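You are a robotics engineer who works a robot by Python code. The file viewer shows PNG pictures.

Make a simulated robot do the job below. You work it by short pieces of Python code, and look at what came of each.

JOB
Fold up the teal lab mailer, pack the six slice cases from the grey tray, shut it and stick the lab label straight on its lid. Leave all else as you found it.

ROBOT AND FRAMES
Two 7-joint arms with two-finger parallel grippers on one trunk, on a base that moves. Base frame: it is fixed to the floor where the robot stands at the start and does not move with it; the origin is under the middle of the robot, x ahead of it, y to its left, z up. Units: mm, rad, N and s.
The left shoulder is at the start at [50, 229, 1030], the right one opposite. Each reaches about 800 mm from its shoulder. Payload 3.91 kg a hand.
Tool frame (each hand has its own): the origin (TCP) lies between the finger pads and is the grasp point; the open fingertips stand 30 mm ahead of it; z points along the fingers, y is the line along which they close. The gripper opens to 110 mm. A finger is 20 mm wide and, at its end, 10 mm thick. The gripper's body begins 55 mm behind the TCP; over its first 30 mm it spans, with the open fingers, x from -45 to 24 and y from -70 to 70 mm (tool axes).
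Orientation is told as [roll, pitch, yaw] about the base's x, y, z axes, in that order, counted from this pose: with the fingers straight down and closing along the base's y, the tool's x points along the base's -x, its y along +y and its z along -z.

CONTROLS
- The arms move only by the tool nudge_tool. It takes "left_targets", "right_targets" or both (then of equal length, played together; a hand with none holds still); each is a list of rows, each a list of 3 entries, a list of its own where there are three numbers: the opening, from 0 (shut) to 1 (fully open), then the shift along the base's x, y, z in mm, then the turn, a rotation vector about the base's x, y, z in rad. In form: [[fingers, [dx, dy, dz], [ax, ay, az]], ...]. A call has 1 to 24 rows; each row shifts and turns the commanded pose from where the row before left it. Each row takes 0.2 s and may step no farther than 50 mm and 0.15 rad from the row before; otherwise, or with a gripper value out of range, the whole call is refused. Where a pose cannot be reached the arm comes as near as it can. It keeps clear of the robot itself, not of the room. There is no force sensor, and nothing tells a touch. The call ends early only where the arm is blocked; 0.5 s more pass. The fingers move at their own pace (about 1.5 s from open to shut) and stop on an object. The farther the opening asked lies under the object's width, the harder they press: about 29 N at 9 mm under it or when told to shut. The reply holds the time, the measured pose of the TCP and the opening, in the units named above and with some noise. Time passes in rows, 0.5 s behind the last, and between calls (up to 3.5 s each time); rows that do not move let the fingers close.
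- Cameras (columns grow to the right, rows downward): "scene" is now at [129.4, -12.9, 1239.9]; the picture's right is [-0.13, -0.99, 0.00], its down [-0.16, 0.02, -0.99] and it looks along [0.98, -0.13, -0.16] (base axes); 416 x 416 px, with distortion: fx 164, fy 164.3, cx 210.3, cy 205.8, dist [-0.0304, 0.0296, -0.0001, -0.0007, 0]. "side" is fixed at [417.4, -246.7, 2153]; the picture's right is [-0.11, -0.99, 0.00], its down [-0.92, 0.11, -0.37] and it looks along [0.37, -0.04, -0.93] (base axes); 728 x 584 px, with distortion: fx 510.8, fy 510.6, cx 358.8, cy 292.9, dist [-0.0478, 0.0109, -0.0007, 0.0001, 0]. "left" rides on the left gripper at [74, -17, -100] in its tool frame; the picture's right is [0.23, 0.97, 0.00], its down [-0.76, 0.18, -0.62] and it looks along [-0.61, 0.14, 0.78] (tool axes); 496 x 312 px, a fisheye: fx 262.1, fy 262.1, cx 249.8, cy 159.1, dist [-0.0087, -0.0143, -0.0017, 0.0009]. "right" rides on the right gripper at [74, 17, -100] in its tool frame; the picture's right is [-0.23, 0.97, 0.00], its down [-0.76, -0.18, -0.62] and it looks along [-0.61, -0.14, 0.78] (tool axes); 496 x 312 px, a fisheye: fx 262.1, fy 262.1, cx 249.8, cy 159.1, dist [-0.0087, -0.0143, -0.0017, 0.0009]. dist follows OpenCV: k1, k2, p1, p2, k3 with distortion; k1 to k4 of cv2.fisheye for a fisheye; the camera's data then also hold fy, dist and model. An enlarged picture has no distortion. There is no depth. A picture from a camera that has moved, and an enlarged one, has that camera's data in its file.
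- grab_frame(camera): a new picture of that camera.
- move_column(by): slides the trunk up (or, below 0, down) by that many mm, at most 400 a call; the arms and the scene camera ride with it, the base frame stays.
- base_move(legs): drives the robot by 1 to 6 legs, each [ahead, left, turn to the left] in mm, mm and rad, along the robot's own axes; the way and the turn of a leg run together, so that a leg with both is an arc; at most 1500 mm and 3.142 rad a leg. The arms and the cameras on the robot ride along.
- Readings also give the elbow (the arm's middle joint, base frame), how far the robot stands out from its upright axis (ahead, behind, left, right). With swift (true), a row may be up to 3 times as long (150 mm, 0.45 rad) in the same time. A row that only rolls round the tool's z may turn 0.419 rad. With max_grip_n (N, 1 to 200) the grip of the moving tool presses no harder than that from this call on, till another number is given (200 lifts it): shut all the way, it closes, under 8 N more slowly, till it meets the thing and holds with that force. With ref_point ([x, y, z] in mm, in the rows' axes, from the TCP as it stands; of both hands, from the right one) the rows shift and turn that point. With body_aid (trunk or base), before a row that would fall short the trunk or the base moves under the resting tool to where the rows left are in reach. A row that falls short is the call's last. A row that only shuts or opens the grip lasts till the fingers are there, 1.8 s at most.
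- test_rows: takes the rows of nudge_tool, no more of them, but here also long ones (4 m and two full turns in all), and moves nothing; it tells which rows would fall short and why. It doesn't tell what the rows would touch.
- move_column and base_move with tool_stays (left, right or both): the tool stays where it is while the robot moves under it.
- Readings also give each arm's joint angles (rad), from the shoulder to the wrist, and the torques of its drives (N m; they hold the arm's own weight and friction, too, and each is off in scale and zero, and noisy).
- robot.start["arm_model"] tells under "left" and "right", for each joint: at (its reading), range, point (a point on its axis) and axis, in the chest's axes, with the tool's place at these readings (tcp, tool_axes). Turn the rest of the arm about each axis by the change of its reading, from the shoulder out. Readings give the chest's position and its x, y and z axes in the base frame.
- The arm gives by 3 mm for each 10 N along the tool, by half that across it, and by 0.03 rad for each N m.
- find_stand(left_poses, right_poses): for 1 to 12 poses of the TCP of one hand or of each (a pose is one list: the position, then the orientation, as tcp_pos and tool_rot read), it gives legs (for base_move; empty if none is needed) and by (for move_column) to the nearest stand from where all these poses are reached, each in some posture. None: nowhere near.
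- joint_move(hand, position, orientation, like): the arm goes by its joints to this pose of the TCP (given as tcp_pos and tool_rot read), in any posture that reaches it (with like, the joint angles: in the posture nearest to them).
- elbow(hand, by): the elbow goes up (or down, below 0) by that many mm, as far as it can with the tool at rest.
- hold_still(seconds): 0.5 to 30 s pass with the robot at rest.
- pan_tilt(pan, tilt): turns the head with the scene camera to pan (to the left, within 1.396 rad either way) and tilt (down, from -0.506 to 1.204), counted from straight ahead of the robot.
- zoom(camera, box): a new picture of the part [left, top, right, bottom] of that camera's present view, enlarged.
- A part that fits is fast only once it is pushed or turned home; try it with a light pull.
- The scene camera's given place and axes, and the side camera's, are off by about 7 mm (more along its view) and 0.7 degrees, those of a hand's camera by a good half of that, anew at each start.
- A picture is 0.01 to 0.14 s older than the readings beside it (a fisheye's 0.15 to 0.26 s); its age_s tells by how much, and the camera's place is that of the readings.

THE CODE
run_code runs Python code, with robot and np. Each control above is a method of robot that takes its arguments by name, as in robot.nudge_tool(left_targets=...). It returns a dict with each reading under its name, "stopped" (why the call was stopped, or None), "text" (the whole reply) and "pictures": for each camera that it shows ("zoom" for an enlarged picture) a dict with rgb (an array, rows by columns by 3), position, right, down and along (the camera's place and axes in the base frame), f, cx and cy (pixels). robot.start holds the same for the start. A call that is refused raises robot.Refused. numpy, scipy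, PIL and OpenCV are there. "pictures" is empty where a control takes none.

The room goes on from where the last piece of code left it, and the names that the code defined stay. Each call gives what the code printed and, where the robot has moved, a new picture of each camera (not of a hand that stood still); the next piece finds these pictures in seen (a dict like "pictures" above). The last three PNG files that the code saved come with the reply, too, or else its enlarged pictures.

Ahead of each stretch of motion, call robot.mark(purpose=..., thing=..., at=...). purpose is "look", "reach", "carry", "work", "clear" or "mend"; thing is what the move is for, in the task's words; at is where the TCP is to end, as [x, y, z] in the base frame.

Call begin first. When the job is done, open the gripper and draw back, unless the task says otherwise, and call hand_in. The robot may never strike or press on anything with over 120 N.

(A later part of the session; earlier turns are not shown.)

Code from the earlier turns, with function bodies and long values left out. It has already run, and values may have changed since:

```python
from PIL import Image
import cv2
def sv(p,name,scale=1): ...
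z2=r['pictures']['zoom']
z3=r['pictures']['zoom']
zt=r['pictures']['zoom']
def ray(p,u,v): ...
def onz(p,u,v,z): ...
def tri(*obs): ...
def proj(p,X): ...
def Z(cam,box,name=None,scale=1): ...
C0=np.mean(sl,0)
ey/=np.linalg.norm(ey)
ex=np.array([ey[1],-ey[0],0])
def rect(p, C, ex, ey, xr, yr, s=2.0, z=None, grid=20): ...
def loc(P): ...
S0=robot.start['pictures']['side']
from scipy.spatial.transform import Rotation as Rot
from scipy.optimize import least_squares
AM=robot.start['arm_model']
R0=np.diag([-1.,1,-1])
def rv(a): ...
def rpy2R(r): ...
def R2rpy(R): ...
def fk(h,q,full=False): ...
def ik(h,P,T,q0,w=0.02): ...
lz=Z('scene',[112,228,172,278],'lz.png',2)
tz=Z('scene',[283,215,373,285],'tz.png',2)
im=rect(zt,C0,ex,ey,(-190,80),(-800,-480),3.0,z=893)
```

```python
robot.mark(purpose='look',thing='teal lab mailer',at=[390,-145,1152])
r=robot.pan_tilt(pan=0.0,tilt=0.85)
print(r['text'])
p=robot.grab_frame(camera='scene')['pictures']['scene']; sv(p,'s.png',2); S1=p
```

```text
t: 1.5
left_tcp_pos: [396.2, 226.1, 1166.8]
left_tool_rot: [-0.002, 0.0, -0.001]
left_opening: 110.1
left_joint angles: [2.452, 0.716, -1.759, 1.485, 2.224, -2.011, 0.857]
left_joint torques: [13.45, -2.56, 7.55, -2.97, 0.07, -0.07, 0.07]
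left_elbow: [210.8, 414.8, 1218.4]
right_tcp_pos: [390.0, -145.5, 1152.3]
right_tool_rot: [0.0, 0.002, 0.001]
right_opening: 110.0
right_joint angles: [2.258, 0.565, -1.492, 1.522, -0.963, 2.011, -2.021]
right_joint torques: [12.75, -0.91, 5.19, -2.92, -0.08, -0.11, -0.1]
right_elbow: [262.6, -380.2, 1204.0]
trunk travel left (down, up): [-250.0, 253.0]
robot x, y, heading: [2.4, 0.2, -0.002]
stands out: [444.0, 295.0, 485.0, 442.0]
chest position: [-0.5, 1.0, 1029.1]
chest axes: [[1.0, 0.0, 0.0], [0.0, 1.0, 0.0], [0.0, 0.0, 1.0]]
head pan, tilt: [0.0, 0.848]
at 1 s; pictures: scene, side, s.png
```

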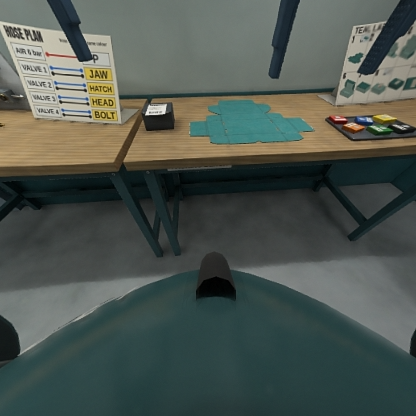

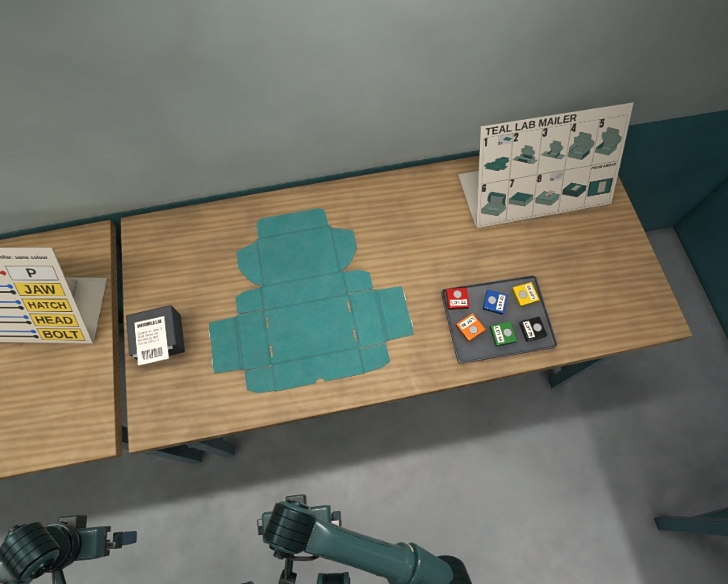

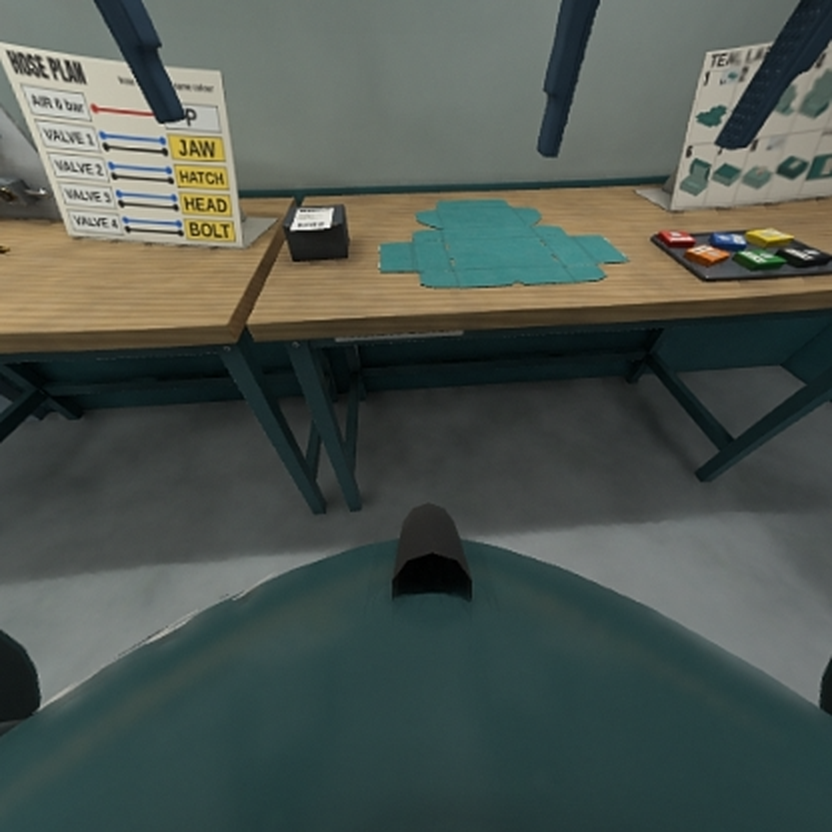

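```python
print(S1['position'],S1['along']*100)
for uv in [(215,252),(215,270),(215,298),(100,307),(20,355),(330,305),(410,355)]:
    print(uv,[onz(S1,*uv,z) for z in (1100,1050,1000,950)])
# local-frame orientation helper: yaw about w, then tilt (pitch: tip away from robot +, roll: tip toward +v +)
def ori(yaw=0,pitch=0,roll=0):
    return rv(np.array([1,0,0])*np.radians(roll))@rv(np.array([0,-1,0])*np.radians(pitch))@rv(np.array([0,0,1])*np.radians(yaw))@R0
print(ori(0,30,0)[:,2]*10,ori(0,0,30)[:,2]*10)
def chain(h,poses,stand,q0):
    q=np.array(q0); Pp=None
    for nm,tip,o in poses:
        T=ori(*o); P=np.array(tip,float)-30*T[:,2]-np.array(stand)
        p0,t0=fk(h,q); dr=Rot.from_matrix(T@t0.T).as_rotvec()
        for s in np.linspace(0,1,7)[1:]:
            q,e,er=ik(h,p0+(P-p0)*s,rv(dr*s)@t0,q)
        el=fk(h,q,True)[2][3]+np.array(stand)
        print(h,nm,np.round(q,2).tolist(),round(e,1),round(er,3),'elbow',el)
for stand in [(-472,0,330)]:
  s=-125
  chain('right',[('dust',(290+s,-125,0),(-19,0,0)),('lid up',(0+s,-125,180),(-10,0,25)),('front',(-150+s,-40,-10),(0,45,0)),('ear',(85+s,-168,35),(0,15,40)),('ear2',(25+s,-100,35),(0,15,40)),('side',(s,-271,0),(0,0,0)),('side2',(s,-90,30),(0,0,0)),('case',(-20,-580,5),(0,0,0)),('case',(-120,-580,5),(0,0,0)),('hold',(s,-50,3),(0,0,25)),('hold',(s,-50,3),(-90,0,25))],stand,robot.start['right_joint angles'])
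  chain('left',[('hold',(0,0,3),(0,40,0)),('hold',(s,0,3),(0,40,0)),('hold',(s,50,3),(0,0,-25)),('hold',(s,50,3),(-90,0,-25)),('ear',(85+s,168,35),(0,15,-40)),('side',(s,271,0),(0,0,0)),('side2',(s,90,30),(0,0,0)),('label',(-10,380,72),(-90,80,0)),('label',(s-30,0,72),(-90,80,0))],stand,robot.start['left_joint angles'])
```

```text
[ 113.     0.  1174.2] [ 66.1   0.  -75. ]
(215, 252) [array([ 148.6,   -2.3, 1100. ]), array([ 172.6,   -3.8, 1050. ]), array([ 196.6,   -5.3, 1000. ]), array([220.6,  -6.8, 950. ])]
(215, 270) [array([ 139.9,   -2.1, 1100. ]), array([ 158.1,   -3.5, 1050. ]), array([ 176.2,   -4.9, 1000. ]), array([194.4,  -6.4, 950. ])]
(215, 298) [array([ 128.6,   -1.9, 1100. ]), array([ 139.2,   -3.2, 1050. ]), array([ 149.7,   -4.5, 1000. ]), array([160.3,  -5.8, 950. ])]
(100, 307) [array([ 125.6,   43.2, 1100. ]), array([ 134.1,   72.3, 1050. ]), array([ 142.5,  101.4, 1000. ]), array([151. , 130.5, 950. ])]
(20, 355) [array([ 113.8,   61.8, 1100. ]), array([ 114.3,  103.4, 1050. ]), array([ 114.9,  145. , 1000. ]), array([115.4, 186.7, 950. ])]
(330, 305) [array([ 126.3,  -47.3, 1100. ]), array([ 135.3,  -79.1, 1050. ]), array([ 144.2, -111. , 1000. ]), array([ 153.2, -142.9,  950. ])]
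(410, 355) [array([ 114.1,  -64.8, 1100. ]), array([ 114.8, -108.4, 1050. ]), array([ 115.6, -152.1, 1000. ]), array([ 116.3, -195.7,  950. ])]
[ 5.   0.  -8.7] [ 0.   5.  -8.7]
right dust [1.43, 0.01, -1.81, 0.39, -1.4, 1.35, -2.44] 0.0 0.0 elbow [-115.5 -213.6  282.1]
right lid up [1.77, 1.05, -1.61, 2.24, -1.24, 1.21, -1.8] 0.0 0.0 elbow [-254.7 -488.7  363. ]
right front [1.37, -0.37, -2.4, 2.39, -2.42, 1.98, -0.18] 5.5 0.04 elbow [-146.7 -103.9  258.9]
right ear [1.19, 1.2, -1.58, 2.02, -1.49, 0.63, -2.41] 0.0 0.0 elbow [-299.6 -510.3  281.3]
right ear2 [1.13, 1.13, -1.6, 2.26, -2.0, 0.63, -1.86] 0.0 0.0 elbow [-285.  -500.1  265.1]
right side [1.32, 1.19, -1.69, 2.17, -1.85, 1.34, -2.12] 0.0 0.0 elbow [-292.6 -509.2  294.6]
right side2 [1.36, 0.6, -1.63, 2.1, -1.81, 1.51, -1.63] 0.0 0.0 elbow [-160.8 -387.5  273.8]
right case [1.67, 1.27, -2.06, 1.31, -1.57, 1.16, -2.97] 17.9 0.175 elbow [-313.7 -520.2  331. ]
right case [2.19, 1.57, -2.54, 1.61, -1.69, 1.23, -2.97] 13.5 0.137 elbow [-402.7 -539.   323.6]
right hold [1.71, 0.63, -2.19, 2.11, -1.71, 0.62, -1.68] 0.0 0.0 elbow [-163.5 -399.6  354.2]
right hold [1.6, 0.69, -2.07, 2.11, -1.75, 0.72, -0.14] 0.0 0.0 elbow [-170.9 -411.9  328.8]
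left hold [1.63, 0.12, -2.16, 1.87, 0.72, -1.26, 2.09] 0.0 0.0 elbow [-112.1  249.9  336.2]
left hold [1.55, 0.01, -2.16, 2.17, 0.67, -1.59, 2.38] 0.0 0.0 elbow [-112.1  215.6  313.6]
left hold [1.66, 0.66, -2.13, 2.11, 1.41, -0.67, 1.45] 0.0 0.0 elbow [-167.1  406.1  341.7]
left hold [1.76, 0.6, -2.25, 2.11, 1.44, -0.57, -0.1] 0.0 0.0 elbow [-160.3  392.3  366.7]
left ear [1.78, 1.1, -2.28, 2.02, 1.9, -0.37, 0.62] 0.0 0.0 elbow [-269.7  499.1  348.5]
left side [2.02, 0.98, -2.54, 2.17, 1.45, -0.96, 1.11] 0.0 0.0 elbow [-251.5  480.4  394.8]
left side2 [1.91, 0.42, -2.21, 2.1, 1.6, -0.99, 1.57] 0.0 0.0 elbow [-144.8  341.4  413.8]
left label [1.65, 1.47, -2.54, 2.13, -0.93, -0.94, 0.78] 0.0 0.0 elbow [-379.2  536.4  316.8]
left label [0.54, 0.22, -1.82, 2.17, -0.99, -1.98, -0.16] 0.0 0.0 elbow [-269.5  279.    64.1]
at 1 s; pictures: none, as the robot has not moved
```

```python
tgt=C0-492*ex; th=np.arctan2(ex[1],ex[0])
x0,y0,h0=r['robot x, y, heading']; dth=th-h0
d=np.array([[np.cos(h0),np.sin(h0)],[-np.sin(h0),np.cos(h0)]])@(tgt[:2]-[x0,y0])
V=np.array([[np.sin(dth),-(1-np.cos(dth))],[1-np.cos(dth),np.sin(dth)]])/dth
al=np.linalg.solve(V,d); print(tgt,al,dth)
robot.mark(purpose='reach',thing='teal lab mailer',at=[720,-320,1300])
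r=robot.move_column(by=150)
r=robot.base_move(legs=[[float(al[0]),float(al[1]),float(dth)]])
print(r['text'])
```

```text
[ 344.8 -210.2  880. ] [ 333.4 -224.7] 0.08784091576314201
t: 6.3
left_tcp_pos: [708.0, 39.6, 1316.0]
left_tool_rot: [-0.001, 0.0, 0.072]
left_opening: 110.1
left_joint angles: [2.454, 0.714, -1.761, 1.484, 2.224, -2.011, 0.855]
left_joint torques: [13.87, -2.18, 7.71, -2.83, 0.1, -0.1, 0.09]
left_elbow: [503.4, 216.2, 1367.9]
right_tcp_pos: [727.6, -332.2, 1302.2]
right_tool_rot: [0.001, 0.001, 0.072]
right_opening: 110.0
right_joint angles: [2.262, 0.565, -1.494, 1.52, -0.962, 2.009, -2.023]
right_joint torques: [13.2, -1.21, 5.15, -2.87, -0.04, -0.1, -0.11]
right_elbow: [610.9, -570.1, 1354.1]
trunk travel left (down, up): [-400.0, 103.0]
robot x, y, heading: [324.6, -210.0, 0.071]
stands out: [446.0, 295.0, 484.0, 443.0]
chest position: [328.1, -214.5, 1178.7]
chest axes: [[0.9974, 0.0723, -0.0012], [-0.0723, 0.9974, 0.0006], [0.0013, -0.0005, 1.0]]
head pan, tilt: [0.0, 0.848]
at 6 s; pictures: scene, right, left, side
```

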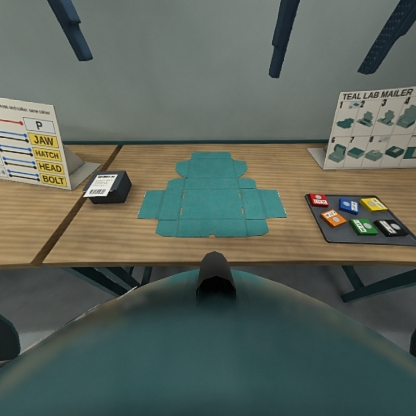

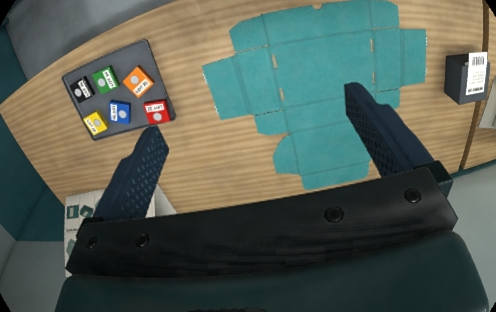

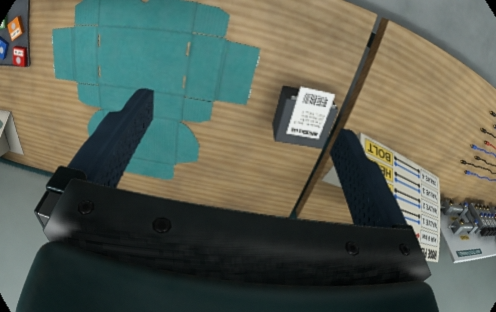

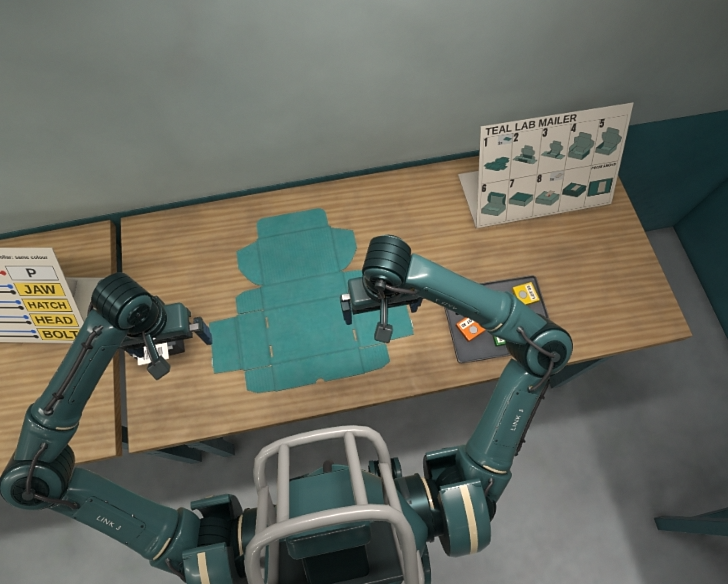

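```python
last=r
FEAT=np.array([(40,109.6),(-39.5,109.5),(40,-110),(-39.5,-110),(69,260),(-69.7,260),(69.3,-260.5),(-69.7,-260.2),(-139,0),(-132,175),(-132,-175),(263,165),(263,-165.5),(347,92),(347,-92),(132,175),(132,-175)],float)
def patch(p,C,ex,ey,uv,h,s=3.0):
    return rect(p,C,ex,ey,(uv[0]-h,uv[0]+h),(uv[1]-h,uv[1]+h),s,grid=0)
def tealness(im):
    im=im.astype(np.float32); return cv2.GaussianBlur((im[...,1]-im[...,0])/(im[...,1]+im[...,0]+5),(0,0),1.0)
TPL=[tealness(patch(z2,C0,ex,ey,f,20)) for f in FEAT]
def zoom_at(cam,full,X,half):
    u,v=proj(full,X)[0]; H,W=full['rgb'].shape[:2]
    if not(3<u<W-3 and 3<v<H-3): return None
    hw=half; hh=half*H/W
    u=np.clip(u,hw,W-hw); v=np.clip(v,hh,H-hh)
    return Z(cam,[float(u-hw),float(v-hh),float(u+hw),float(v+hh)])
def match(cam,C,ex,ey,idx=None,half=40,h=45,thr=0.9):
    full=robot.grab_frame(camera=cam)['pictures'][cam]; out=[]
    for i,f in enumerate(FEAT):
        if idx is not None and i not in idx: continue
        X=C+f[0]*ex+f[1]*ey
        p=zoom_at(cam,full,X,half)
        if p is None: continue
        a=tealness(patch(p,C,ex,ey,f,h))
        m=cv2.matchTemplate(a,TPL[i],cv2.TM_CCOEFF_NORMED); _,sc,_,(c,rr)=cv2.minMaxLoc(m)
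        du=(h-20)-rr/3.0; dv=(h-20)-c/3.0
        Xo=X+du*ex+dv*ey; dvec=Xo-p['position']; dvec/=np.linalg.norm(dvec)
        dc=np.array([dvec@p['right'],dvec@p['down'],dvec@p['along']])
        print(cam,i,f,round(sc,2),round(du,1),round(dv,1))
        if sc>thr: out.append(dict(cam=cam,i=i,dc=dc,pos=np.array(p['position']),R=np.stack([p['right'],p['down'],p['along']],1)))
    return out
OB1=[]
for cam in ['scene','left','right','side']: OB1+=match(cam,C0,ex,ey,half=45 if cam!='side' else 60)
```

```text
scene 0 [ 40.  109.6] 0.99 7.3 -17.3
scene 1 [-39.5 109.5] 0.98 8.7 -16.7
scene 2 [  40. -110.] 0.99 6.3 -13.0
scene 3 [ -39.5 -110. ] 0.99 7.3 -12.0
scene 4 [ 69. 260.] 1.0 8.0 -20.7
scene 5 [-69.7 260. ] 1.0 10.3 -20.0
scene 6 [  69.3 -260.5] 1.0 5.7 -11.0
scene 7 [ -69.7 -260.2] 1.0 7.3 -9.7
scene 8 [-139.    0.] 0.99 9.3 -13.0
scene 9 [-132.  175.] 1.0 10.3 -17.7
scene 10 [-132. -175.] 1.0 8.0 -10.0
scene 11 [263. 165.] 1.0 5.7 -20.0
scene 12 [ 263.  -165.5] 1.0 4.7 -14.7
scene 13 [347.  92.] 1.0 4.7 -19.3
scene 14 [347. -92.] 1.0 4.3 -16.3
scene 15 [132. 175.] 1.0 7.0 -19.3
scene 16 [ 132. -175.] 1.0 5.7 -13.0
left 0 [ 40.  109.6] 0.99 11.0 -6.7
left 1 [-39.5 109.5] 0.98 12.0 -6.3
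left 2 [  40. -110.] 0.99 10.0 -3.0
left 3 [ -39.5 -110. ] 0.99 11.0 -3.0
left 4 [ 69. 260.] 1.0 11.3 -8.7
left 5 [-69.7 260. ] 1.0 13.0 -8.3
left 6 [  69.3 -260.5] 1.0 8.3 -1.0
left 7 [ -69.7 -260.2] 1.0 10.3 -0.7
left 9 [-132.  175.] 1.0 13.3 -7.0
left 11 [263. 165.] 1.0 7.7 -8.0
left 12 [ 263.  -165.5] 0.78 -23.7 -3.0
left 13 [347.  92.] 1.0 5.7 -7.0
left 14 [347. -92.] 0.54 5.3 25.0
left 15 [132. 175.] 1.0 9.7 -7.7
left 16 [ 132. -175.] 1.0 7.7 -2.3
right 0 [ 40.  109.6] 0.99 11.3 -18.7
right 1 [-39.5 109.5] 0.99 12.7 -18.7
right 2 [  40. -110.] 0.98 12.7 -14.3
right 3 [ -39.5 -110. ] 0.99 13.7 -14.7
right 4 [ 69. 260.] 1.0 10.0 -21.3
right 5 [-69.7 260. ] 1.0 12.3 -21.7
right 6 [  69.3 -260.5] 1.0 12.3 -12.3
right 7 [ -69.7 -260.2] 1.0 14.3 -12.3
right 10 [-132. -175.] 1.0 15.0 -13.7
right 11 [263. 165.] 0.33 -21.0 -6.3
right 12 [ 263.  -165.5] 1.0 9.0 -13.3
right 13 [347.  92.] 0.99 6.0 -17.0
right 14 [347. -92.] 0.99 6.7 -14.3
right 15 [132. 175.] 0.84 7.7 -18.3
right 16 [ 132. -175.] 1.0 11.0 -13.3
side 0 [ 40.  109.6] 0.98 0.0 -0.3
side 1 [-39.5 109.5] 0.99 -0.3 -0.3
side 2 [  40. -110.] 0.41 -23.7 14.0
side 3 [ -39.5 -110. ] 0.99 0.0 0.0
side 4 [ 69. 260.] 0.83 -0.3 -2.0
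side 5 [-69.7 260. ] 1.0 -0.3 0.0
side 6 [  69.3 -260.5] 0.44 -23.7 -12.0
side 7 [ -69.7 -260.2] 1.0 -0.3 -0.3
side 8 [-139.    0.] 1.0 -0.3 -0.3
side 9 [-132.  175.] 1.0 -0.3 0.0
side 10 [-132. -175.] 1.0 -0.3 -0.3
side 11 [263. 165.] 1.0 -0.3 -0.3
side 12 [ 263.  -165.5] 1.0 -0.3 -0.7
side 13 [347.  92.] 1.0 0.0 0.0
side 14 [347. -92.] 1.0 0.0 -0.3
side 15 [132. 175.] 1.0 0.0 0.0
side 16 [ 132. -175.] 0.82 6.0 19.3
at 6 s; pictures: 092_zoom.png, 093_zoom.png, 094_zoom.png
```

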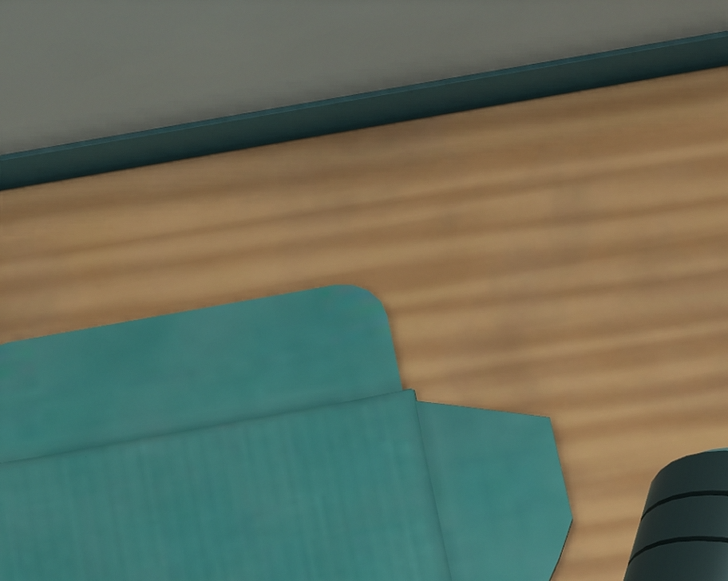

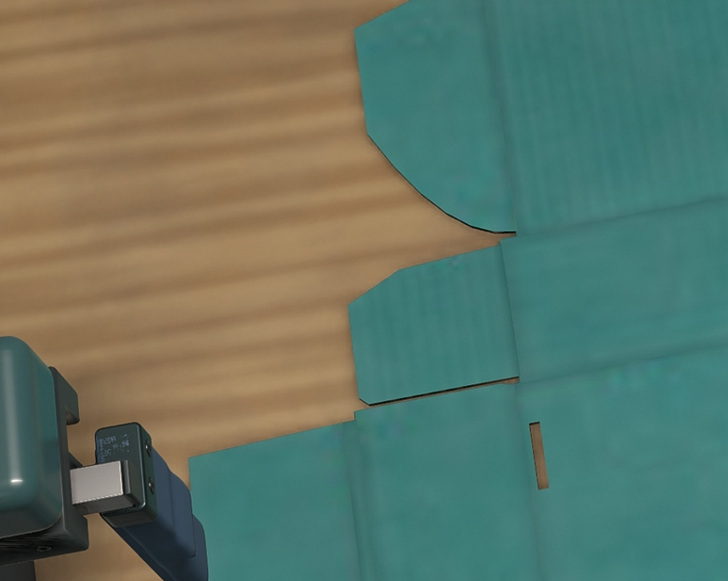

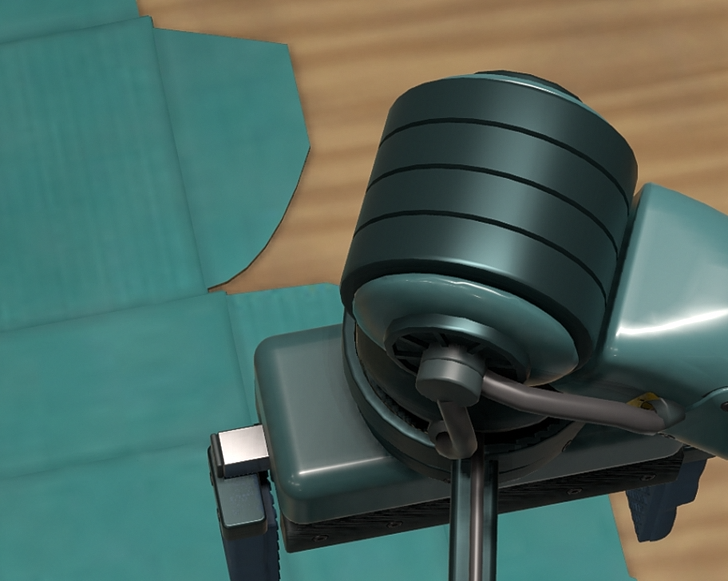

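```python
def pose(r,h): return np.array(r[h+'_tcp_pos'],float),rpy2R(r[h+'_tool_rot'])
def draw(p,segs,col=(255,0,0),im=None,scale=1):
    if im is None:
        im=np.asarray(p['rgb']).astype(np.uint8).copy()
        if scale!=1: im=cv2.resize(im,None,fx=scale,fy=scale,interpolation=cv2.INTER_CUBIC)
    for poly in segs:
        poly=np.array(poly,float)
        pts=np.concatenate([np.linspace(a,b,8) for a,b in zip(poly[:-1],poly[1:])])
        if np.any((pts-p['position'])@p['along']<5): continue
        uv=(proj(p,pts)+0.5)*scale-0.5
        cv2.polylines(im,[np.round(uv*16).astype(np.int32)],False,col,1,cv2.LINE_AA,4)
    return im
ims=[];FZ={}
for h in ['left','right']:
    P,T=pose(last,h); full=robot.grab_frame(camera=h)['pictures'][h]; row=[]
    for sg in (-1,1):
        p=zoom_at(h,full,P+T@[0,sg*55,18],42); FZ[h,sg]=p
        segs=[[P+T@np.array(a) for a in [(-10,sg*55,-20),(-10,sg*55,30),(10,sg*55,30),(10,sg*55,-20)]],[P+T@np.array(a) for a in [(10,sg*55,30),(10,sg*65,30),(10,sg*65,4)]]]
        row.append(draw(p,segs,scale=1.5))
    ims.append(np.hstack(row))
Image.fromarray(np.vstack(ims)).save('f.png')
```

```text
at 6 s; pictures: f.png
```

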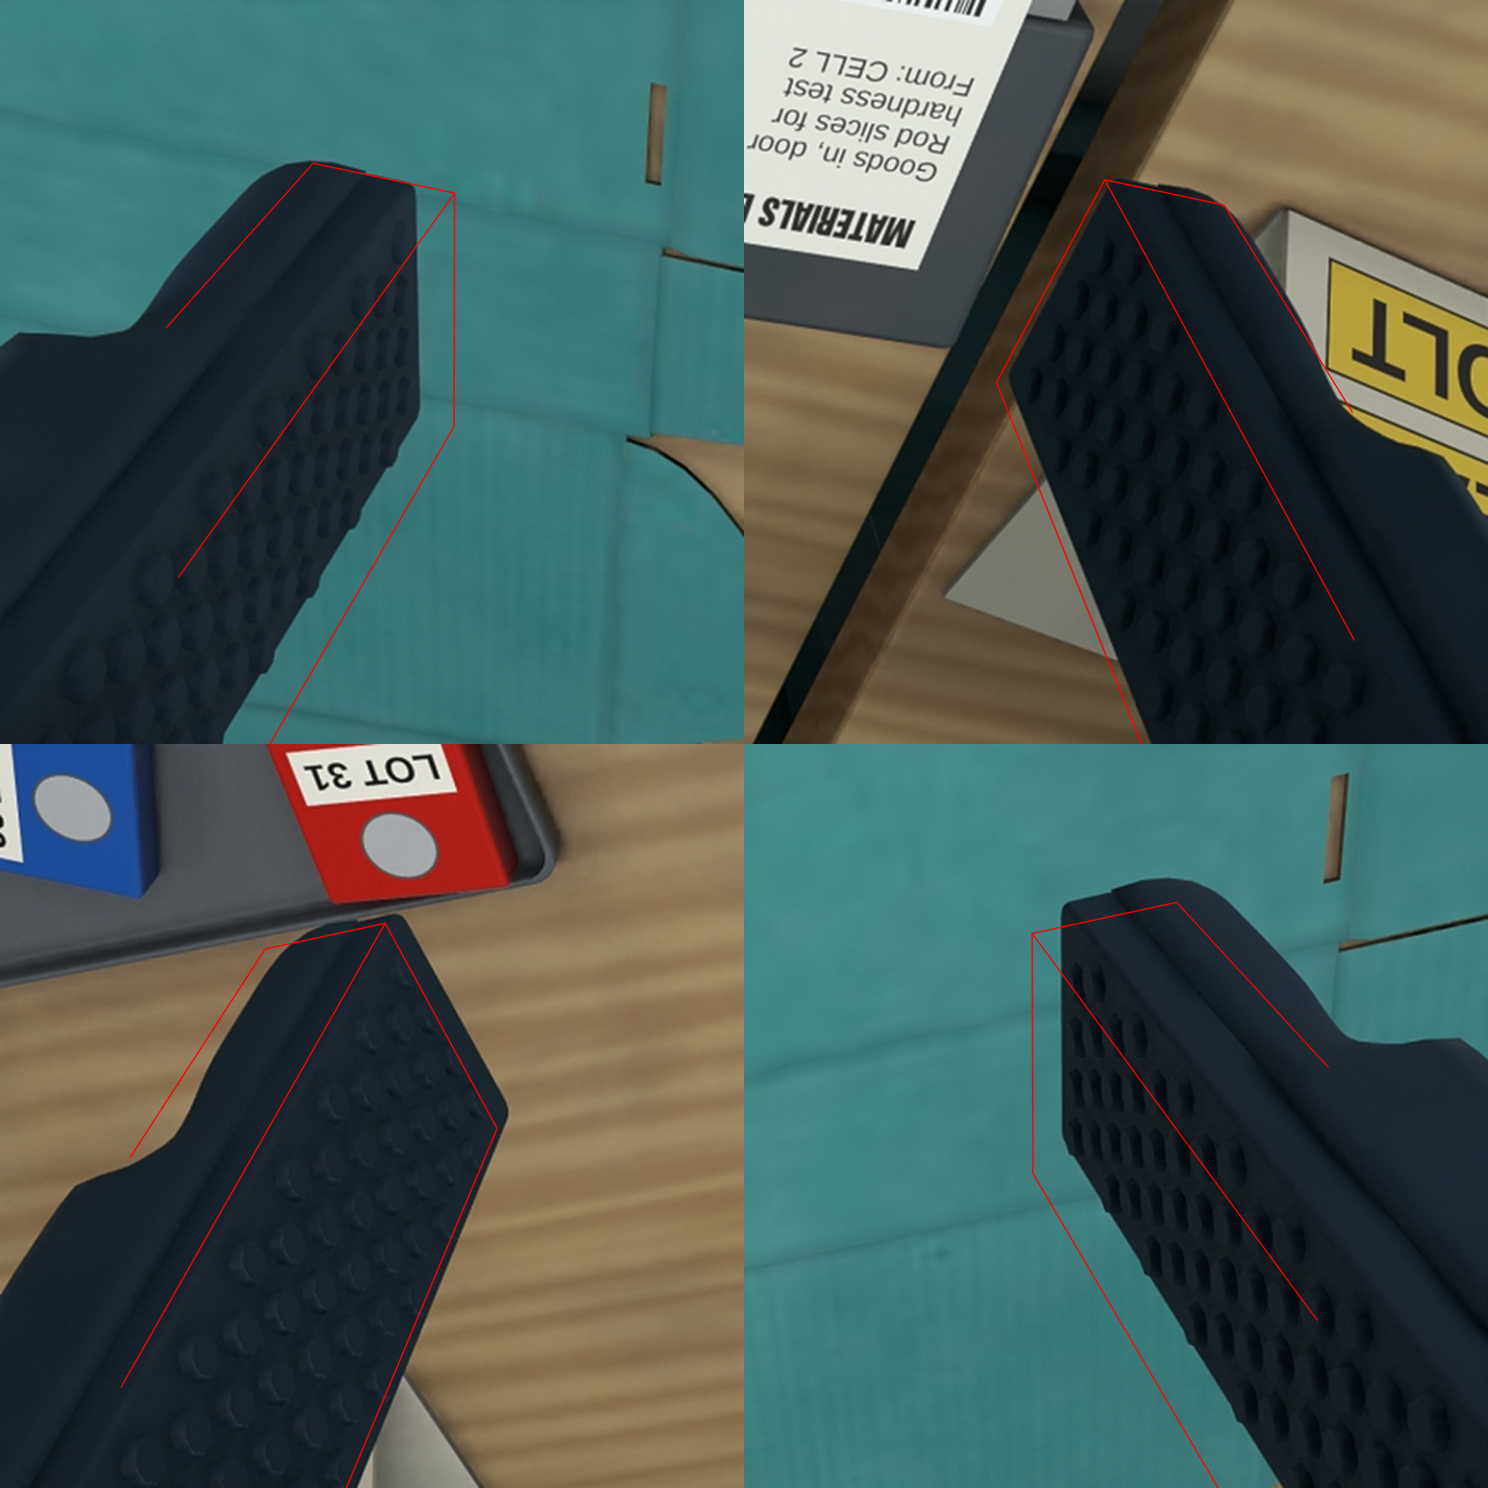

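```python
def camR(p): return np.stack([p['right'],p['down'],p['along']],1)
def obs_known(cam,p,u,v,X,sig=0.5):
    o,d=ray(p,u,v); return dict(cam=cam,X=np.array(X,float),dc=camR(p).T@d,pos=o,R=camR(p),sig=sig)
KN=[]
for h,sg,x,uv in [('left',-1,10,(416,185)),('left',-1,-10,(420,414)),('left',1,10,(364,178)),('left',1,-10,(264,377)),('right',-1,10,(402,168)),('right',-1,-10,(510,369)),('right',1,10,(318,158)),('right',1,-10,(319,403))]:
    P,T=pose(last,h); KN.append(obs_known(h,FZ[h,sg],uv[0]/1.5,uv[1]/1.5,P+T@[x,sg*55.5,30]))
CAMS=['scene','side','left','right']
SIG={'scene':[7,7,10,.012,.012,.012],'side':[14,14,12,.012,.012,.016],'left':[4,4,5,.007,.007,.007],'right':[4,4,5,.007,.007,.007]}
CAL={c:np.zeros(6) for c in CAMS}
def bundle(groups,known,zfix=None):
    ng=len(groups)
    def unpack(x): return {c:x[6*i:6*i+6]*SIG[c] for i,c in enumerate(CAMS)},x[24],1+x[25]*0.01,x[26:].reshape(ng,3)
    def res1(o,X,cal):
        c=cal[o['cam']]; pos=o['pos']+o['R']@c[:3]; R=o['R']@rv(c[3:])
        v=R.T@(X-pos); L=np.linalg.norm(v); e=v-L*o['dc']; return e/(o.get('sig',0.4)+L*0.0008)
    def f(x):
        cal,z,s,G=unpack(x); rs=[x[:24],[x[25]]]
        if zfix: rs.append([(z-zfix[0])/zfix[1]])
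        for g,ob in zip(G,groups):
            e1=np.array([np.cos(g[2]),np.sin(g[2]),0]); e2=np.array([-e1[1],e1[0],0])
            for o in ob: rs.append(res1(o,np.array([g[0],g[1],z])+s*(FEAT[o['i']][0]*e1+FEAT[o['i']][1]*e2),cal))
        for o in known: rs.append(res1(o,o['X'],cal))
        return np.concatenate(rs)
    x0=np.r_[np.zeros(24),880,0,np.tile([840,-180,0.08],ng)]
    s=least_squares(f,x0,loss='soft_l1',x_scale='jac'); cal,z,sc,G=unpack(s.x)
    cov=np.linalg.inv(s.jac.T@s.jac); sd=np.sqrt(np.diag(cov))
    print('rms',np.sqrt(np.mean(s.fun[25:]**2)).round(2),'z %.1f+-%.1f scale %.4f'%(z,sd[24],sc),[(g[:2].round(1),round(np.degrees(g[2]),2)) for g in G],sd[26:28])
    for c in CAMS: print(c,cal[c][:3],np.degrees(cal[c][3:]).round(2).tolist())
    return cal,z,sc,G
CAL,zb,sc,G=bundle([OB1],KN)
```

```text
rms 0.19 z 861.2+-4.2 scale 1.0204 [(array([ 857.2, -178.7]), np.float64(4.75))] [1.7 1. ]
scene [ 1.9 -1.9 -1.3] [-0.4, -0.4, -0.11]
side [  6.1 -12.3  -0.1] [0.17, 0.18, 0.13]
left [ 1.7 -0.4  2.8] [-0.21, -0.23, -0.21]
right [-1.9  1.8  0.4] [0.13, 0.02, 0.38]
at 6 s; pictures: none, as the robot has not moved
```

```python
def fix(p,cam):
    c=CAL[cam]; R=camR(p); q=dict(p); q['position']=np.array(p['position'])+R@c[:3]; R2=R@rv(c[3:])
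    q['right'],q['down'],q['along']=R2[:,0],R2[:,1],R2[:,2]; return q
class Fr:
    def __init__(s,x,y,z,yaw): s.o=np.array([x,y,z],float); s.yaw=yaw; s.R=rv(np.array([0,0,yaw]))
    def w(s,p): return np.array(p,float)@s.R.T+s.o
    def l(s,P): return (np.array(P,float)-s.o)@s.R
    def moved(s,du,dv,dyaw=0): o=s.w([du,dv,0]); return Fr(*o,s.yaw+dyaw)
    def __repr__(s): return 'Fr(%.1f,%.1f,%.1f,%.2fdeg)'%(*s.o,np.degrees(s.yaw))
B=Fr(G[0][0],G[0][1],zb-3,G[0][2]); SC=sc
def panels(a):
    # a: fold angles in degrees; hinges on the board's mid plane, w=1.5
    g=lambda k:np.radians(a.get(k,0)); out={}
    def H(pt,ax,ang): 
        M=np.eye(4); R=rv(np.array(ax,float)*ang); p=np.array([pt[0]*SC,pt[1]*SC,1.5]); M[:3,:3]=R; M[:3,3]=p-R@p; return M
    def put(n,M,poly): P=np.array([[x*SC,y*SC,1.5,1] for x,y in poly+[poly[0]]]); out[n]=(P@M.T)[:,:3]
    put('base',np.eye(4),[(-75,-116),(75,-116),(75,116),(-75,116)])
    F=H((-75,0),(0,1,0),g('F')); Bk=H((75,0),(0,-1,0),g('B')); Ld=Bk@H((145,0),(0,-1,0),g('L')); Tk=Ld@H((290,0),(0,-1,0),g('T'))
    put('F',F,[(-75,-113),(-144.6,-113),(-144.6,113),(-75,113)]); put('B',Bk,[(75,-113),(144,-113),(144,113),(75,113)])
    put('L',Ld,[(145,-105.5),(290,-105.5),(290,105.5),(145,105.5)]); put('T',Tk,[(290,-100.5),(337,-100.5),(349,-95),(354.6,-82),(354.6,82),(349,95),(337,100.5),(290,100.5)])
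    for s,n in((1,'l'),(-1,'r')):
        ear=[(78,113),(78,181),(81,184),(127,184),(139.5,159),(142,113)]
        put('eF'+n,F@H((0,113*s),(s,0,0),g('eF'+n)),[(-x,y*s) for x,y in ear]); put('eB'+n,Bk@H((0,113*s),(s,0,0),g('eB'+n)),[(x,y*s) for x,y in ear])
        put('D'+n,Ld@H((0,105.5*s),(s,0,0),g('D'+n)),[(x,y*s) for x,y in [(147,105.5),(150,120),(160,134),(181,150),(209,165.3),(263,165.3),(283.5,105.5)]])
        O=H((0,116*s),(s,0,0),g('O'+n)); St=O@H((0,186*s),(s,0,0),g('I'+n)/2); I=St@H((0,192*s),(s,0,0),g('I'+n)/2)
        put('O'+n,O,[(-76.3,116*s),(76.3,116*s),(76.3,186*s),(-76.3,186*s)]); put('I'+n,I,[(-72,192*s),(72,192*s),(69.4,260.3*s),(-69.4,260.3*s)])
    return out
def sample(poly,n=7):
    c=poly[:-1].mean(0); e=np.concatenate([np.linspace(a,b,max(2,int(np.linalg.norm(b-a)/n)+1)) for a,b in zip(poly[:-1],poly[1:])])
    return np.concatenate([c+(e-c)*k for k in np.linspace(1,0.1,7)])
def hand_boxes(h,o):
    s=-1 if h=='left' else 1; o=o/2
    return {'fA':((-10,10),(o,o+10),(4,30)),'fB':((-10,10),(-o-10,-o),(4,30)),'fA2':((-11,11),(o,o+15),(-55,4)),'fB2':((-11,11),(-o-15,-o),(-55,4)),
     'body':((-45,24),(-max(64,o+15),max(64,o+15)),(-105,-55)),'flange':((-40,40),(-40,40),(-150,-105)),'wrist':((-48,48),(-48,48),(-238,-150)),'cam':((58,104),(s*19-22,s*19+22),(-135,-86)),'arm':((30,70),(-10,20) if s>0 else (-20,10),(-140,-115))}
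def bdist(pts,P,T,b):
    q=(pts-P)@T; b=np.array(b,float); d=np.abs(q-b.mean(1))-(b[:,1]-b[:,0])/2
    return (np.linalg.norm(np.maximum(d,0),axis=1)+np.minimum(d.max(1),0)).min()
def bpts(P,T,b):
    g=np.stack(np.meshgrid(*[np.linspace(lo,hi,6) for lo,hi in b]),-1).reshape(-1,3); return g@T.T+P
def clear(h,tip,T,o,a,lim=12,other=None):
    P=np.array(tip,float)-30*T[:,2]; out=[]
    pn={k:sample(v) for k,v in panels(a).items()}
    for n,b in hand_boxes(h,o).items():
        for k,pts in pn.items():
            d=bdist(pts,P,T,b)-1.5
            if d<lim: out.append('%s-%s %.0f'%(n,k,d))
        mz=bpts(P,T,b)[:,2].min()
        if mz<lim: out.append('%s-table %.1f'%(n,mz))
        if other:
            h2,tip2,T2,o2=other; P2=np.array(tip2,float)-30*T2[:,2]
            for n2,b2 in hand_boxes(h2,o2).items():
                d=bdist(bpts(P2,T2,b2),P,T,b)
                if d<lim+12: out.append('%s-OTHER.%s %.0f'%(n,n2,d))
    return out
CMD={h:list(pose(last,h))+[110.] for h in ('left','right')}
def WP(F,tip,T,o): Tw=F.R@T; return (F.w(tip)-30*Tw[:,2],Tw,float(o))
from scipy.interpolate import PchipInterpolator
def rows_for(h,wps,step=40,rstep=0.13,n=None,lin=False):
    W=[tuple(CMD[h])]+list(wps); s=[0]
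    for a,b in zip(W[:-1],W[1:]):
        s.append(s[-1]+max(np.linalg.norm(b[0]-a[0])/step,np.linalg.norm(Rot.from_matrix(b[1]@a[1].T).as_rotvec())/rstep,abs(b[2]-a[2])/16,0.05))
    s=np.array(s); N=n or max(1,int(np.ceil(s[-1]-1e-6)))
    Ps=np.array([w[0] for w in W]); from scipy.spatial.transform import Slerp
    sl=Slerp(s,Rot.from_matrix(np.array([w[1] for w in W])))
    while True:
        t=np.linspace(0,s[-1],N+1)
        P=np.stack([np.interp(t,s,Ps[:,k]) for k in range(3)],1) if (lin or len(W)==2) else PchipInterpolator(s,Ps)(t)
        R=sl(np.clip(t,0,s[-1])).as_matrix(); O=np.interp(t,s,[w[2] for w in W])
        if np.linalg.norm(np.diff(P,axis=0),axis=1).max()<49.5: break
        N+=1
    return [(P[i],R[i],O[i]) for i in range(1,N+1)]
def torows(h,seq):
    P,T,o=CMD[h]; rows=[]
    for p,t,oo in seq:
        rows.append([float(np.clip(oo/110,0,1)),[float(x) for x in p-P],[float(x) for x in Rot.from_matrix(t@T.T).as_rotvec()]]); P,T=p,t
    return rows
def tipof(r,h,F=None):
    P,T=pose(r,h); return (F or B).l(P+30*T[:,2])
def report(r,hs=('left','right')):
    for h in hs:
        P,T=pose(r,h); e=(P+30*T[:,2])-(CMD[h][0]+30*CMD[h][1][:,2])
        print(h,'tip',tipof(r,h),'err',e@B.R,'rot err',np.degrees(Rot.from_matrix(T@CMD[h][1].T).as_rotvec()@B.R),'open',r[h+'_opening'],'q',np.round(r[h+'_joint angles'],2).tolist(),'elb',B.l(r[h+'_elbow']).round(),'tq',r[h+'_joint torques'])
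def run(left=None,right=None,test=False,**kw):
    global last
    S={h:list(s) for h,s in(('left',left),('right',right)) if s}
    N=max(len(s) for s in S.values())
    for s in S.values(): s+= [s[-1]]*(N-len(s))
    if test:
        k=max(1,int(np.ceil(N/24)))
        a={h+'_targets':torows(h,(s[::-1][::k])[::-1]) for h,s in S.items()}; r=robot.test_rows(**a); print(r['text']); return r
    for i in range(0,N,24):
        a={h+'_targets':torows(h,s[i:i+24]) for h,s in S.items()}
        r=robot.nudge_tool(**a,**kw); last=r
        for h,s in S.items(): CMD[h]=list(s[i:i+24][-1])
        if r['stopped']:
            print('STOPPED',r['stopped'],r['text']); report(r)
            for h in S: CMD[h][0],CMD[h][1]=pose(r,h)
            return r
    print('t',r['t'],'rows',N); report(r); return r
def mark(p,thing,wp): robot.mark(purpose=p,thing=thing,at=[float(x) for x in np.round(wp[0])])
def oyp(yaw,tilt,roll=0):  # tilt about the hand's own closing axis, then yaw
    return rv(np.radians([0,0,yaw]))@ori(0,tilt,roll)
Th=oyp(-25,45)
for Bk,L in[(90,10),(105,12),(115,15),(120,20)]:
    print(Bk,clear('left',(-15,0,10),Th,90,dict(B=Bk,L=L)))
print(B.l(last['chest position']))
```

```text
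90 ['fA-base 0', 'fA-table 2.9', 'fB-base -0', 'fB-table 2.9']
105 ['fA-base 0', 'fA-table 2.9', 'fB-base -0', 'fB-table 2.9']
115 ['fA-base 0', 'fA-table 2.9', 'fB-base -0', 'fB-table 2.9']
120 ['fA-base 0', 'fA-table 2.9', 'fB-base -0', 'fB-table 2.9', 'body-L 0', 'flange-L 5', 'flange-T 4', 'wrist-T -11']
[-530.3    8.1  320.5]
at 6 s; pictures: none, as the robot has not moved
```

```python
Th=oyp(-25,42); Tr=ori(-90,-3,0)
wl=WP(B,(-70,35,110),oyp(-22,28),90); wr=WP(B,(95,-140,110),Tr,110)
sl_=rows_for('left',[wl],n=13); sr_=rows_for('right',[wr],n=13)
_=run(sl_,sr_,test=True)
_=run(None,rows_for('right',[wr,WP(B,(100,-137,3),Tr,110)]),test=True)
_=run(None,rows_for('right',[wr,WP(B,(115,-137,3),Tr,110)]),test=True)
_=run(rows_for('left',[wl,WP(B,(-15,0,10),Th,90),WP(B,(-145,0,10),Th,90)]),None,test=True)
```

```text
every row is in reach
every row is in reach
right hand would fall short: row 15 (row 15: the arm is stretched; short by 32.0 mm and 0.0 rad; no clear posture reaches the last pose from here; it does with the base 100.0 mm ahead and 0.0 to the left; it does with the tool turned by [0.401, -0.332, -0.017] rad about the base axes; with body_aid the robot looks for a place from which the rows are in reach)
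every row is in reach
at 6 s; pictures: scene, side
```

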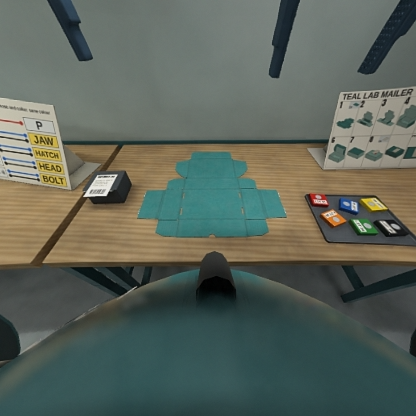

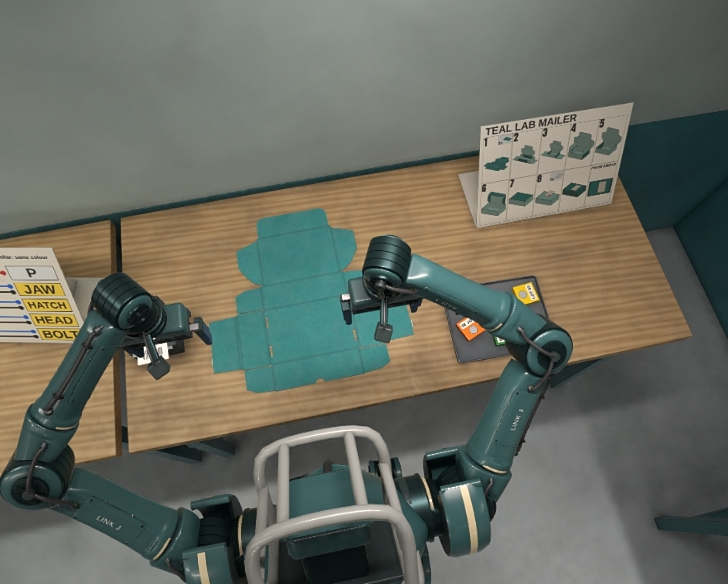

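```python
wr=WP(B,(80,-140,110),Tr,110)
mark('reach','teal lab mailer',wl)
r=run(rows_for('left',[wl],n=13),rows_for('right',[wr],n=13))
```

```text
t 10.0 rows 13
left tip [-73.7  36.  109.5] err [-3.7  1.  -0.5] rot err [-0.2  0.3 -0.3] open 89.8 q [1.98, 0.43, -2.06, 2.05, 1.25, -0.97, 1.37] elb [-211.  346.  427.] tq [17.11, 0.91, 8.99, -1.9, -0.21, 0.02, 0.06]
right tip [  75.  -137.1  110.1] err [-5.   2.9  0.1] rot err [ 0.1 -0.1 -0.1] open 110.0 q [1.78, 0.2, -2.07, 0.81, -1.07, 1.44, -1.07] elb [-182. -267.  375.] tq [18.79, 0.11, 4.4, -2.97, -0.05, -0.1, -0.14]
at 10 s; pictures: scene, right, left, side
```

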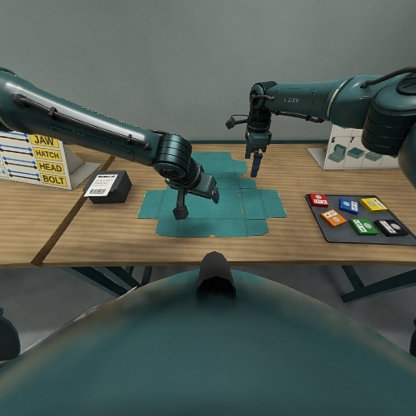

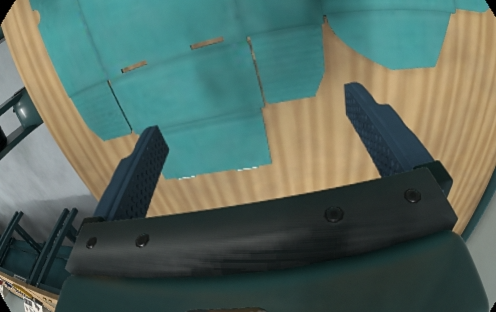

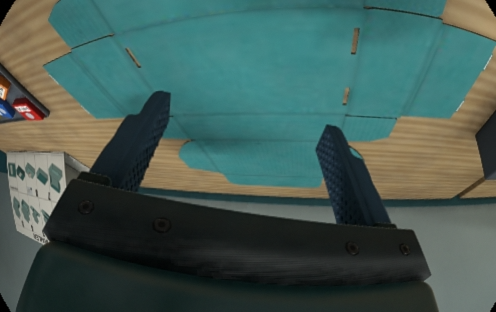

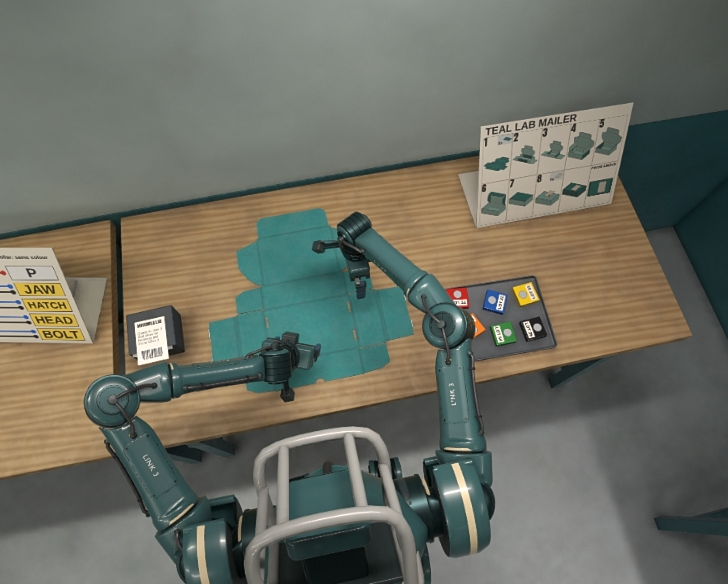

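```python
print(r['text'])
def match2(cam,F,idx=None,half=60,h=38,thr=0.93,verbose=True):
    full=fix(robot.grab_frame(camera=cam)['pictures'][cam],cam); out=[]
    e1,e2=F.R[:,0]*SC,F.R[:,1]*SC; C=F.w([0,0,3]); msg=[]
    for i,f in enumerate(FEAT):
        if idx is not None and i not in idx: continue
        X=C+f[0]*e1+f[1]*e2
        if (X-full['position'])@full['along']<20: continue
        p0=zoom_at(cam,full,X,half)
        if p0 is None: continue
        p=fix(p0,cam); pa=patch(p,C,e1,e2,f,h); a=tealness(pa)
        m=cv2.matchTemplate(a,TPL[i],cv2.TM_CCOEFF_NORMED); _,s,_,(c,rr)=cv2.minMaxLoc(m)
        du=(h-20)-rr/3.0; dv=(h-20)-c/3.0
        Xo=X+du*e1+dv*e2; d=Xo-p['position']; d/=np.linalg.norm(d)
        msg.append('%d:%.2f(%.1f,%.1f)'%(i,s,du,dv))
        if s>thr and -d[2]>0.35: out.append(dict(cam=cam,i=i,dc=camR(p).T@d,pos=np.array(p0['position']),R=camR(p0),Xo=Xo))
    if verbose: print(cam,' '.join(msg))
    return out
OB2=match2('left',B,half=90)+match2('right',B,half=90)+match2('scene',B,half=45)
CAL,zb,sc,G=bundle([OB1+OB2],KN)
Image.fromarray(np.zeros((4,4,3),np.uint8)).save('n.png')
```

```text
t: 10.0
left_tcp_pos: [767.5, -144.6, 994.3]
left_tool_rot: [-0.006, -0.485, -0.303]
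left_opening: 89.8
left_joint angles: [1.981, 0.426, -2.061, 2.047, 1.255, -0.97, 1.374]
left_joint torques: [17.11, 0.91, 8.99, -1.9, -0.21, 0.02, 0.06]
left_elbow: [618.1, 148.3, 1285.4]
right_tcp_pos: [944.8, -309.1, 998.3]
right_tool_rot: [-0.05, 0.002, -1.49]
right_opening: 110.0
right_joint angles: [1.777, 0.195, -2.073, 0.808, -1.072, 1.436, -1.068]
right_joint torques: [18.79, 0.11, 4.4, -2.97, -0.05, -0.1, -0.14]
right_elbow: [697.7, -459.9, 1232.9]
left joints allow a turn about the tool's z of: [4.538, -1.745]
right joints allow a turn about the tool's z of: [4.189, -1.92]
trunk travel left (down, up): [-400.0, 103.0]
robot x, y, heading: [324.1, -209.6, 0.071]
stands out: [683.0, 295.0, 407.0, 346.0]
chest position: [325.2, -213.4, 1178.5]
chest axes: [[0.9974, 0.0722, 0.0], [-0.0722, 0.9974, 0.0], [0.0, 0.0, 1.0]]
head pan, tilt: [0.0, 0.848]
left 0:0.99(-2.7,0.7) 1:0.99(-2.3,1.0) 2:0.33(-6.0,0.0) 3:0.99(-3.0,-0.3) 4:1.00(-2.7,0.7) 6:0.99(-2.7,-1.7) 7:1.00(-3.3,-2.0) 10:1.00(-3.3,-1.7) 11:0.47(-13.7,-12.3) 12:0.99(-3.3,-0.3) 13:0.99(-5.0,-0.7) 14:0.99(-4.3,0.0) 15:1.00(-3.0,0.3) 16:0.77(3.0,18.0)
right 2:0.98(-4.3,4.0) 3:0.98(-4.0,4.0) 6:1.00(-4.3,4.0) 7:0.78(-2.0,4.7) 8:1.00(-5.3,3.7) 10:1.00(-4.3,4.3) 12:1.00(-3.3,3.7) 14:1.00(-1.7,3.7) 16:1.00(-4.3,3.7)
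scene 0:0.52(-11.0,18.0) 1:0.37(9.7,18.0) 2:0.99(-0.3,0.3) 3:0.99(-0.7,0.3) 4:1.00(-0.3,0.3) 5:1.00(0.3,0.7) 6:1.00(-0.3,0.0) 7:1.00(-0.3,0.0) 8:0.99(-0.7,0.7) 9:1.00(-0.3,0.7) 10:1.00(-1.0,0.3) 11:0.68(15.7,-4.0) 12:1.00(-0.7,0.3) 13:0.95(-1.3,-0.7) 14:1.00(-0.7,0.3) 15:0.57(10.3,18.0) 16:0.96(-1.7,-0.3)
rms 0.59 z 861.2+-0.5 scale 1.0163 [(array([ 854.3, -176.3]), np.float64(4.75))] [0.6 0.4]
scene [-0.1  0.3 -0.3] [-0.38, -0.45, -0.14]
side [ 4.1 -9.8  3.9] [0.14, 0.15, 0.13]
left [1.9 0.1 3.7] [0.03, -0.06, -0.09]
right [-1.9  2.7  2.4] [0.52, 0.26, 0.39]
at 10 s; pictures: none, as the robot has not moved
```

```python
B=Fr(G[0][0],G[0][1],zb-3,G[0][2]); SC=sc; B0=B
for h in CMD: CMD[h][0],CMD[h][1]=pose(r,h)
w1=WP(B,(-20,3,30),Th,90); w2=WP(B,(-15,0,5.7),Th,90)
mark('reach','base of the teal lab mailer',w2)
s=rows_for('left',[w1],step=32)
s+= [WP(B,(-16,1,15),Th,90),WP(B,(-15,0,9),Th,90),w2]
r=run(s)
```

```text
t 11.5 rows 7
left tip [-15.1   1.5  11.7] err [-0.1  1.5  6. ] rot err [-0.2 -0.6  0.2] open 89.9 q [1.63, 0.33, -2.14, 1.84, 0.56, -0.87, 1.66] elb [-177.  315.  331.] tq [13.6, -0.36, 6.71, -1.34, -0.07, 0.13, 0.06]
right tip [  76.  -139.9  111.4] err [-1.6 -0.1  1.3] rot err [0.  0.  0.1] open 110.0 q [1.77, 0.2, -2.08, 0.81, -1.08, 1.43, -1.07] elb [-179. -271.  375.] tq [19.34, 0.43, 4.32, -2.91, -0.06, -0.12, -0.12]
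at 12 s; pictures: scene, left, side
```

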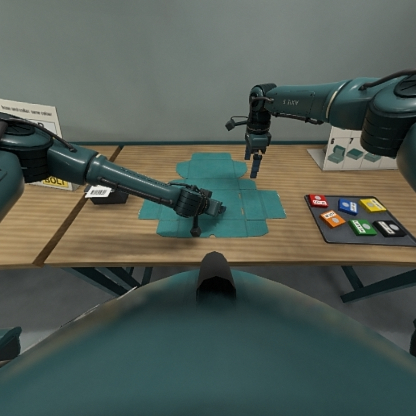

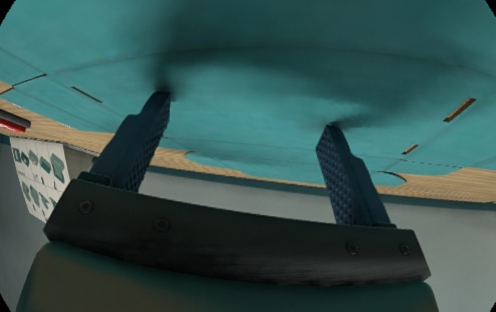

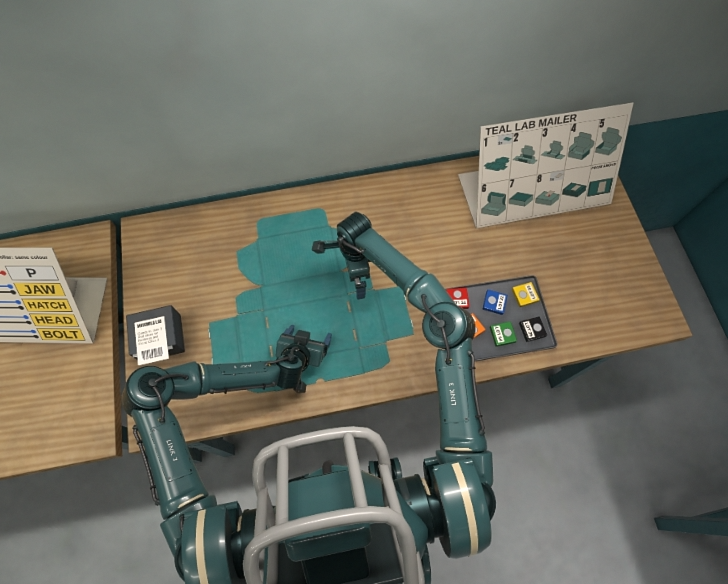

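```python
LOG=[]
def ease(n): t=np.linspace(0,1,n+1)[1:]; return 0.5*t+0.5*(1-np.cos(np.pi*t))/2
s=[WP(B,(-15-140*k,0,5.7-2.5*min(1,k*8)),Th,90) for k in ease(9)]
mark('work','teal lab mailer: draw it nearer',s[-1])
r=run(s)
pr=robot.grab_frame(camera='right')['pictures']['right']; sv(pr,'r.png',2)
```

```text
t 13.8 rows 9
left tip [-146.8   -1.7   11.7] err [ 8.2 -1.7  8.5] rot err [-0.8 -1.5  0.4] open 89.6 q [1.56, 0.3, -2.16, 2.26, 0.36, -1.3, 1.93] elb [-174.  306.  306.] tq [4.29, -1.79, 0.65, 1.74, 1.94, 1.04, 0.03]
right tip [  77.4 -139.9  108.9] err [-0.3 -0.1 -1.2] rot err [0.  0.  0.1] open 110.0 q [1.79, 0.19, -2.11, 0.81, -1.04, 1.42, -1.08] elb [-180. -269.  376.] tq [19.36, 0.75, 4.39, -3.01, -0.07, -0.1, -0.1]
at 14 s; pictures: scene, left, side, r.png
```

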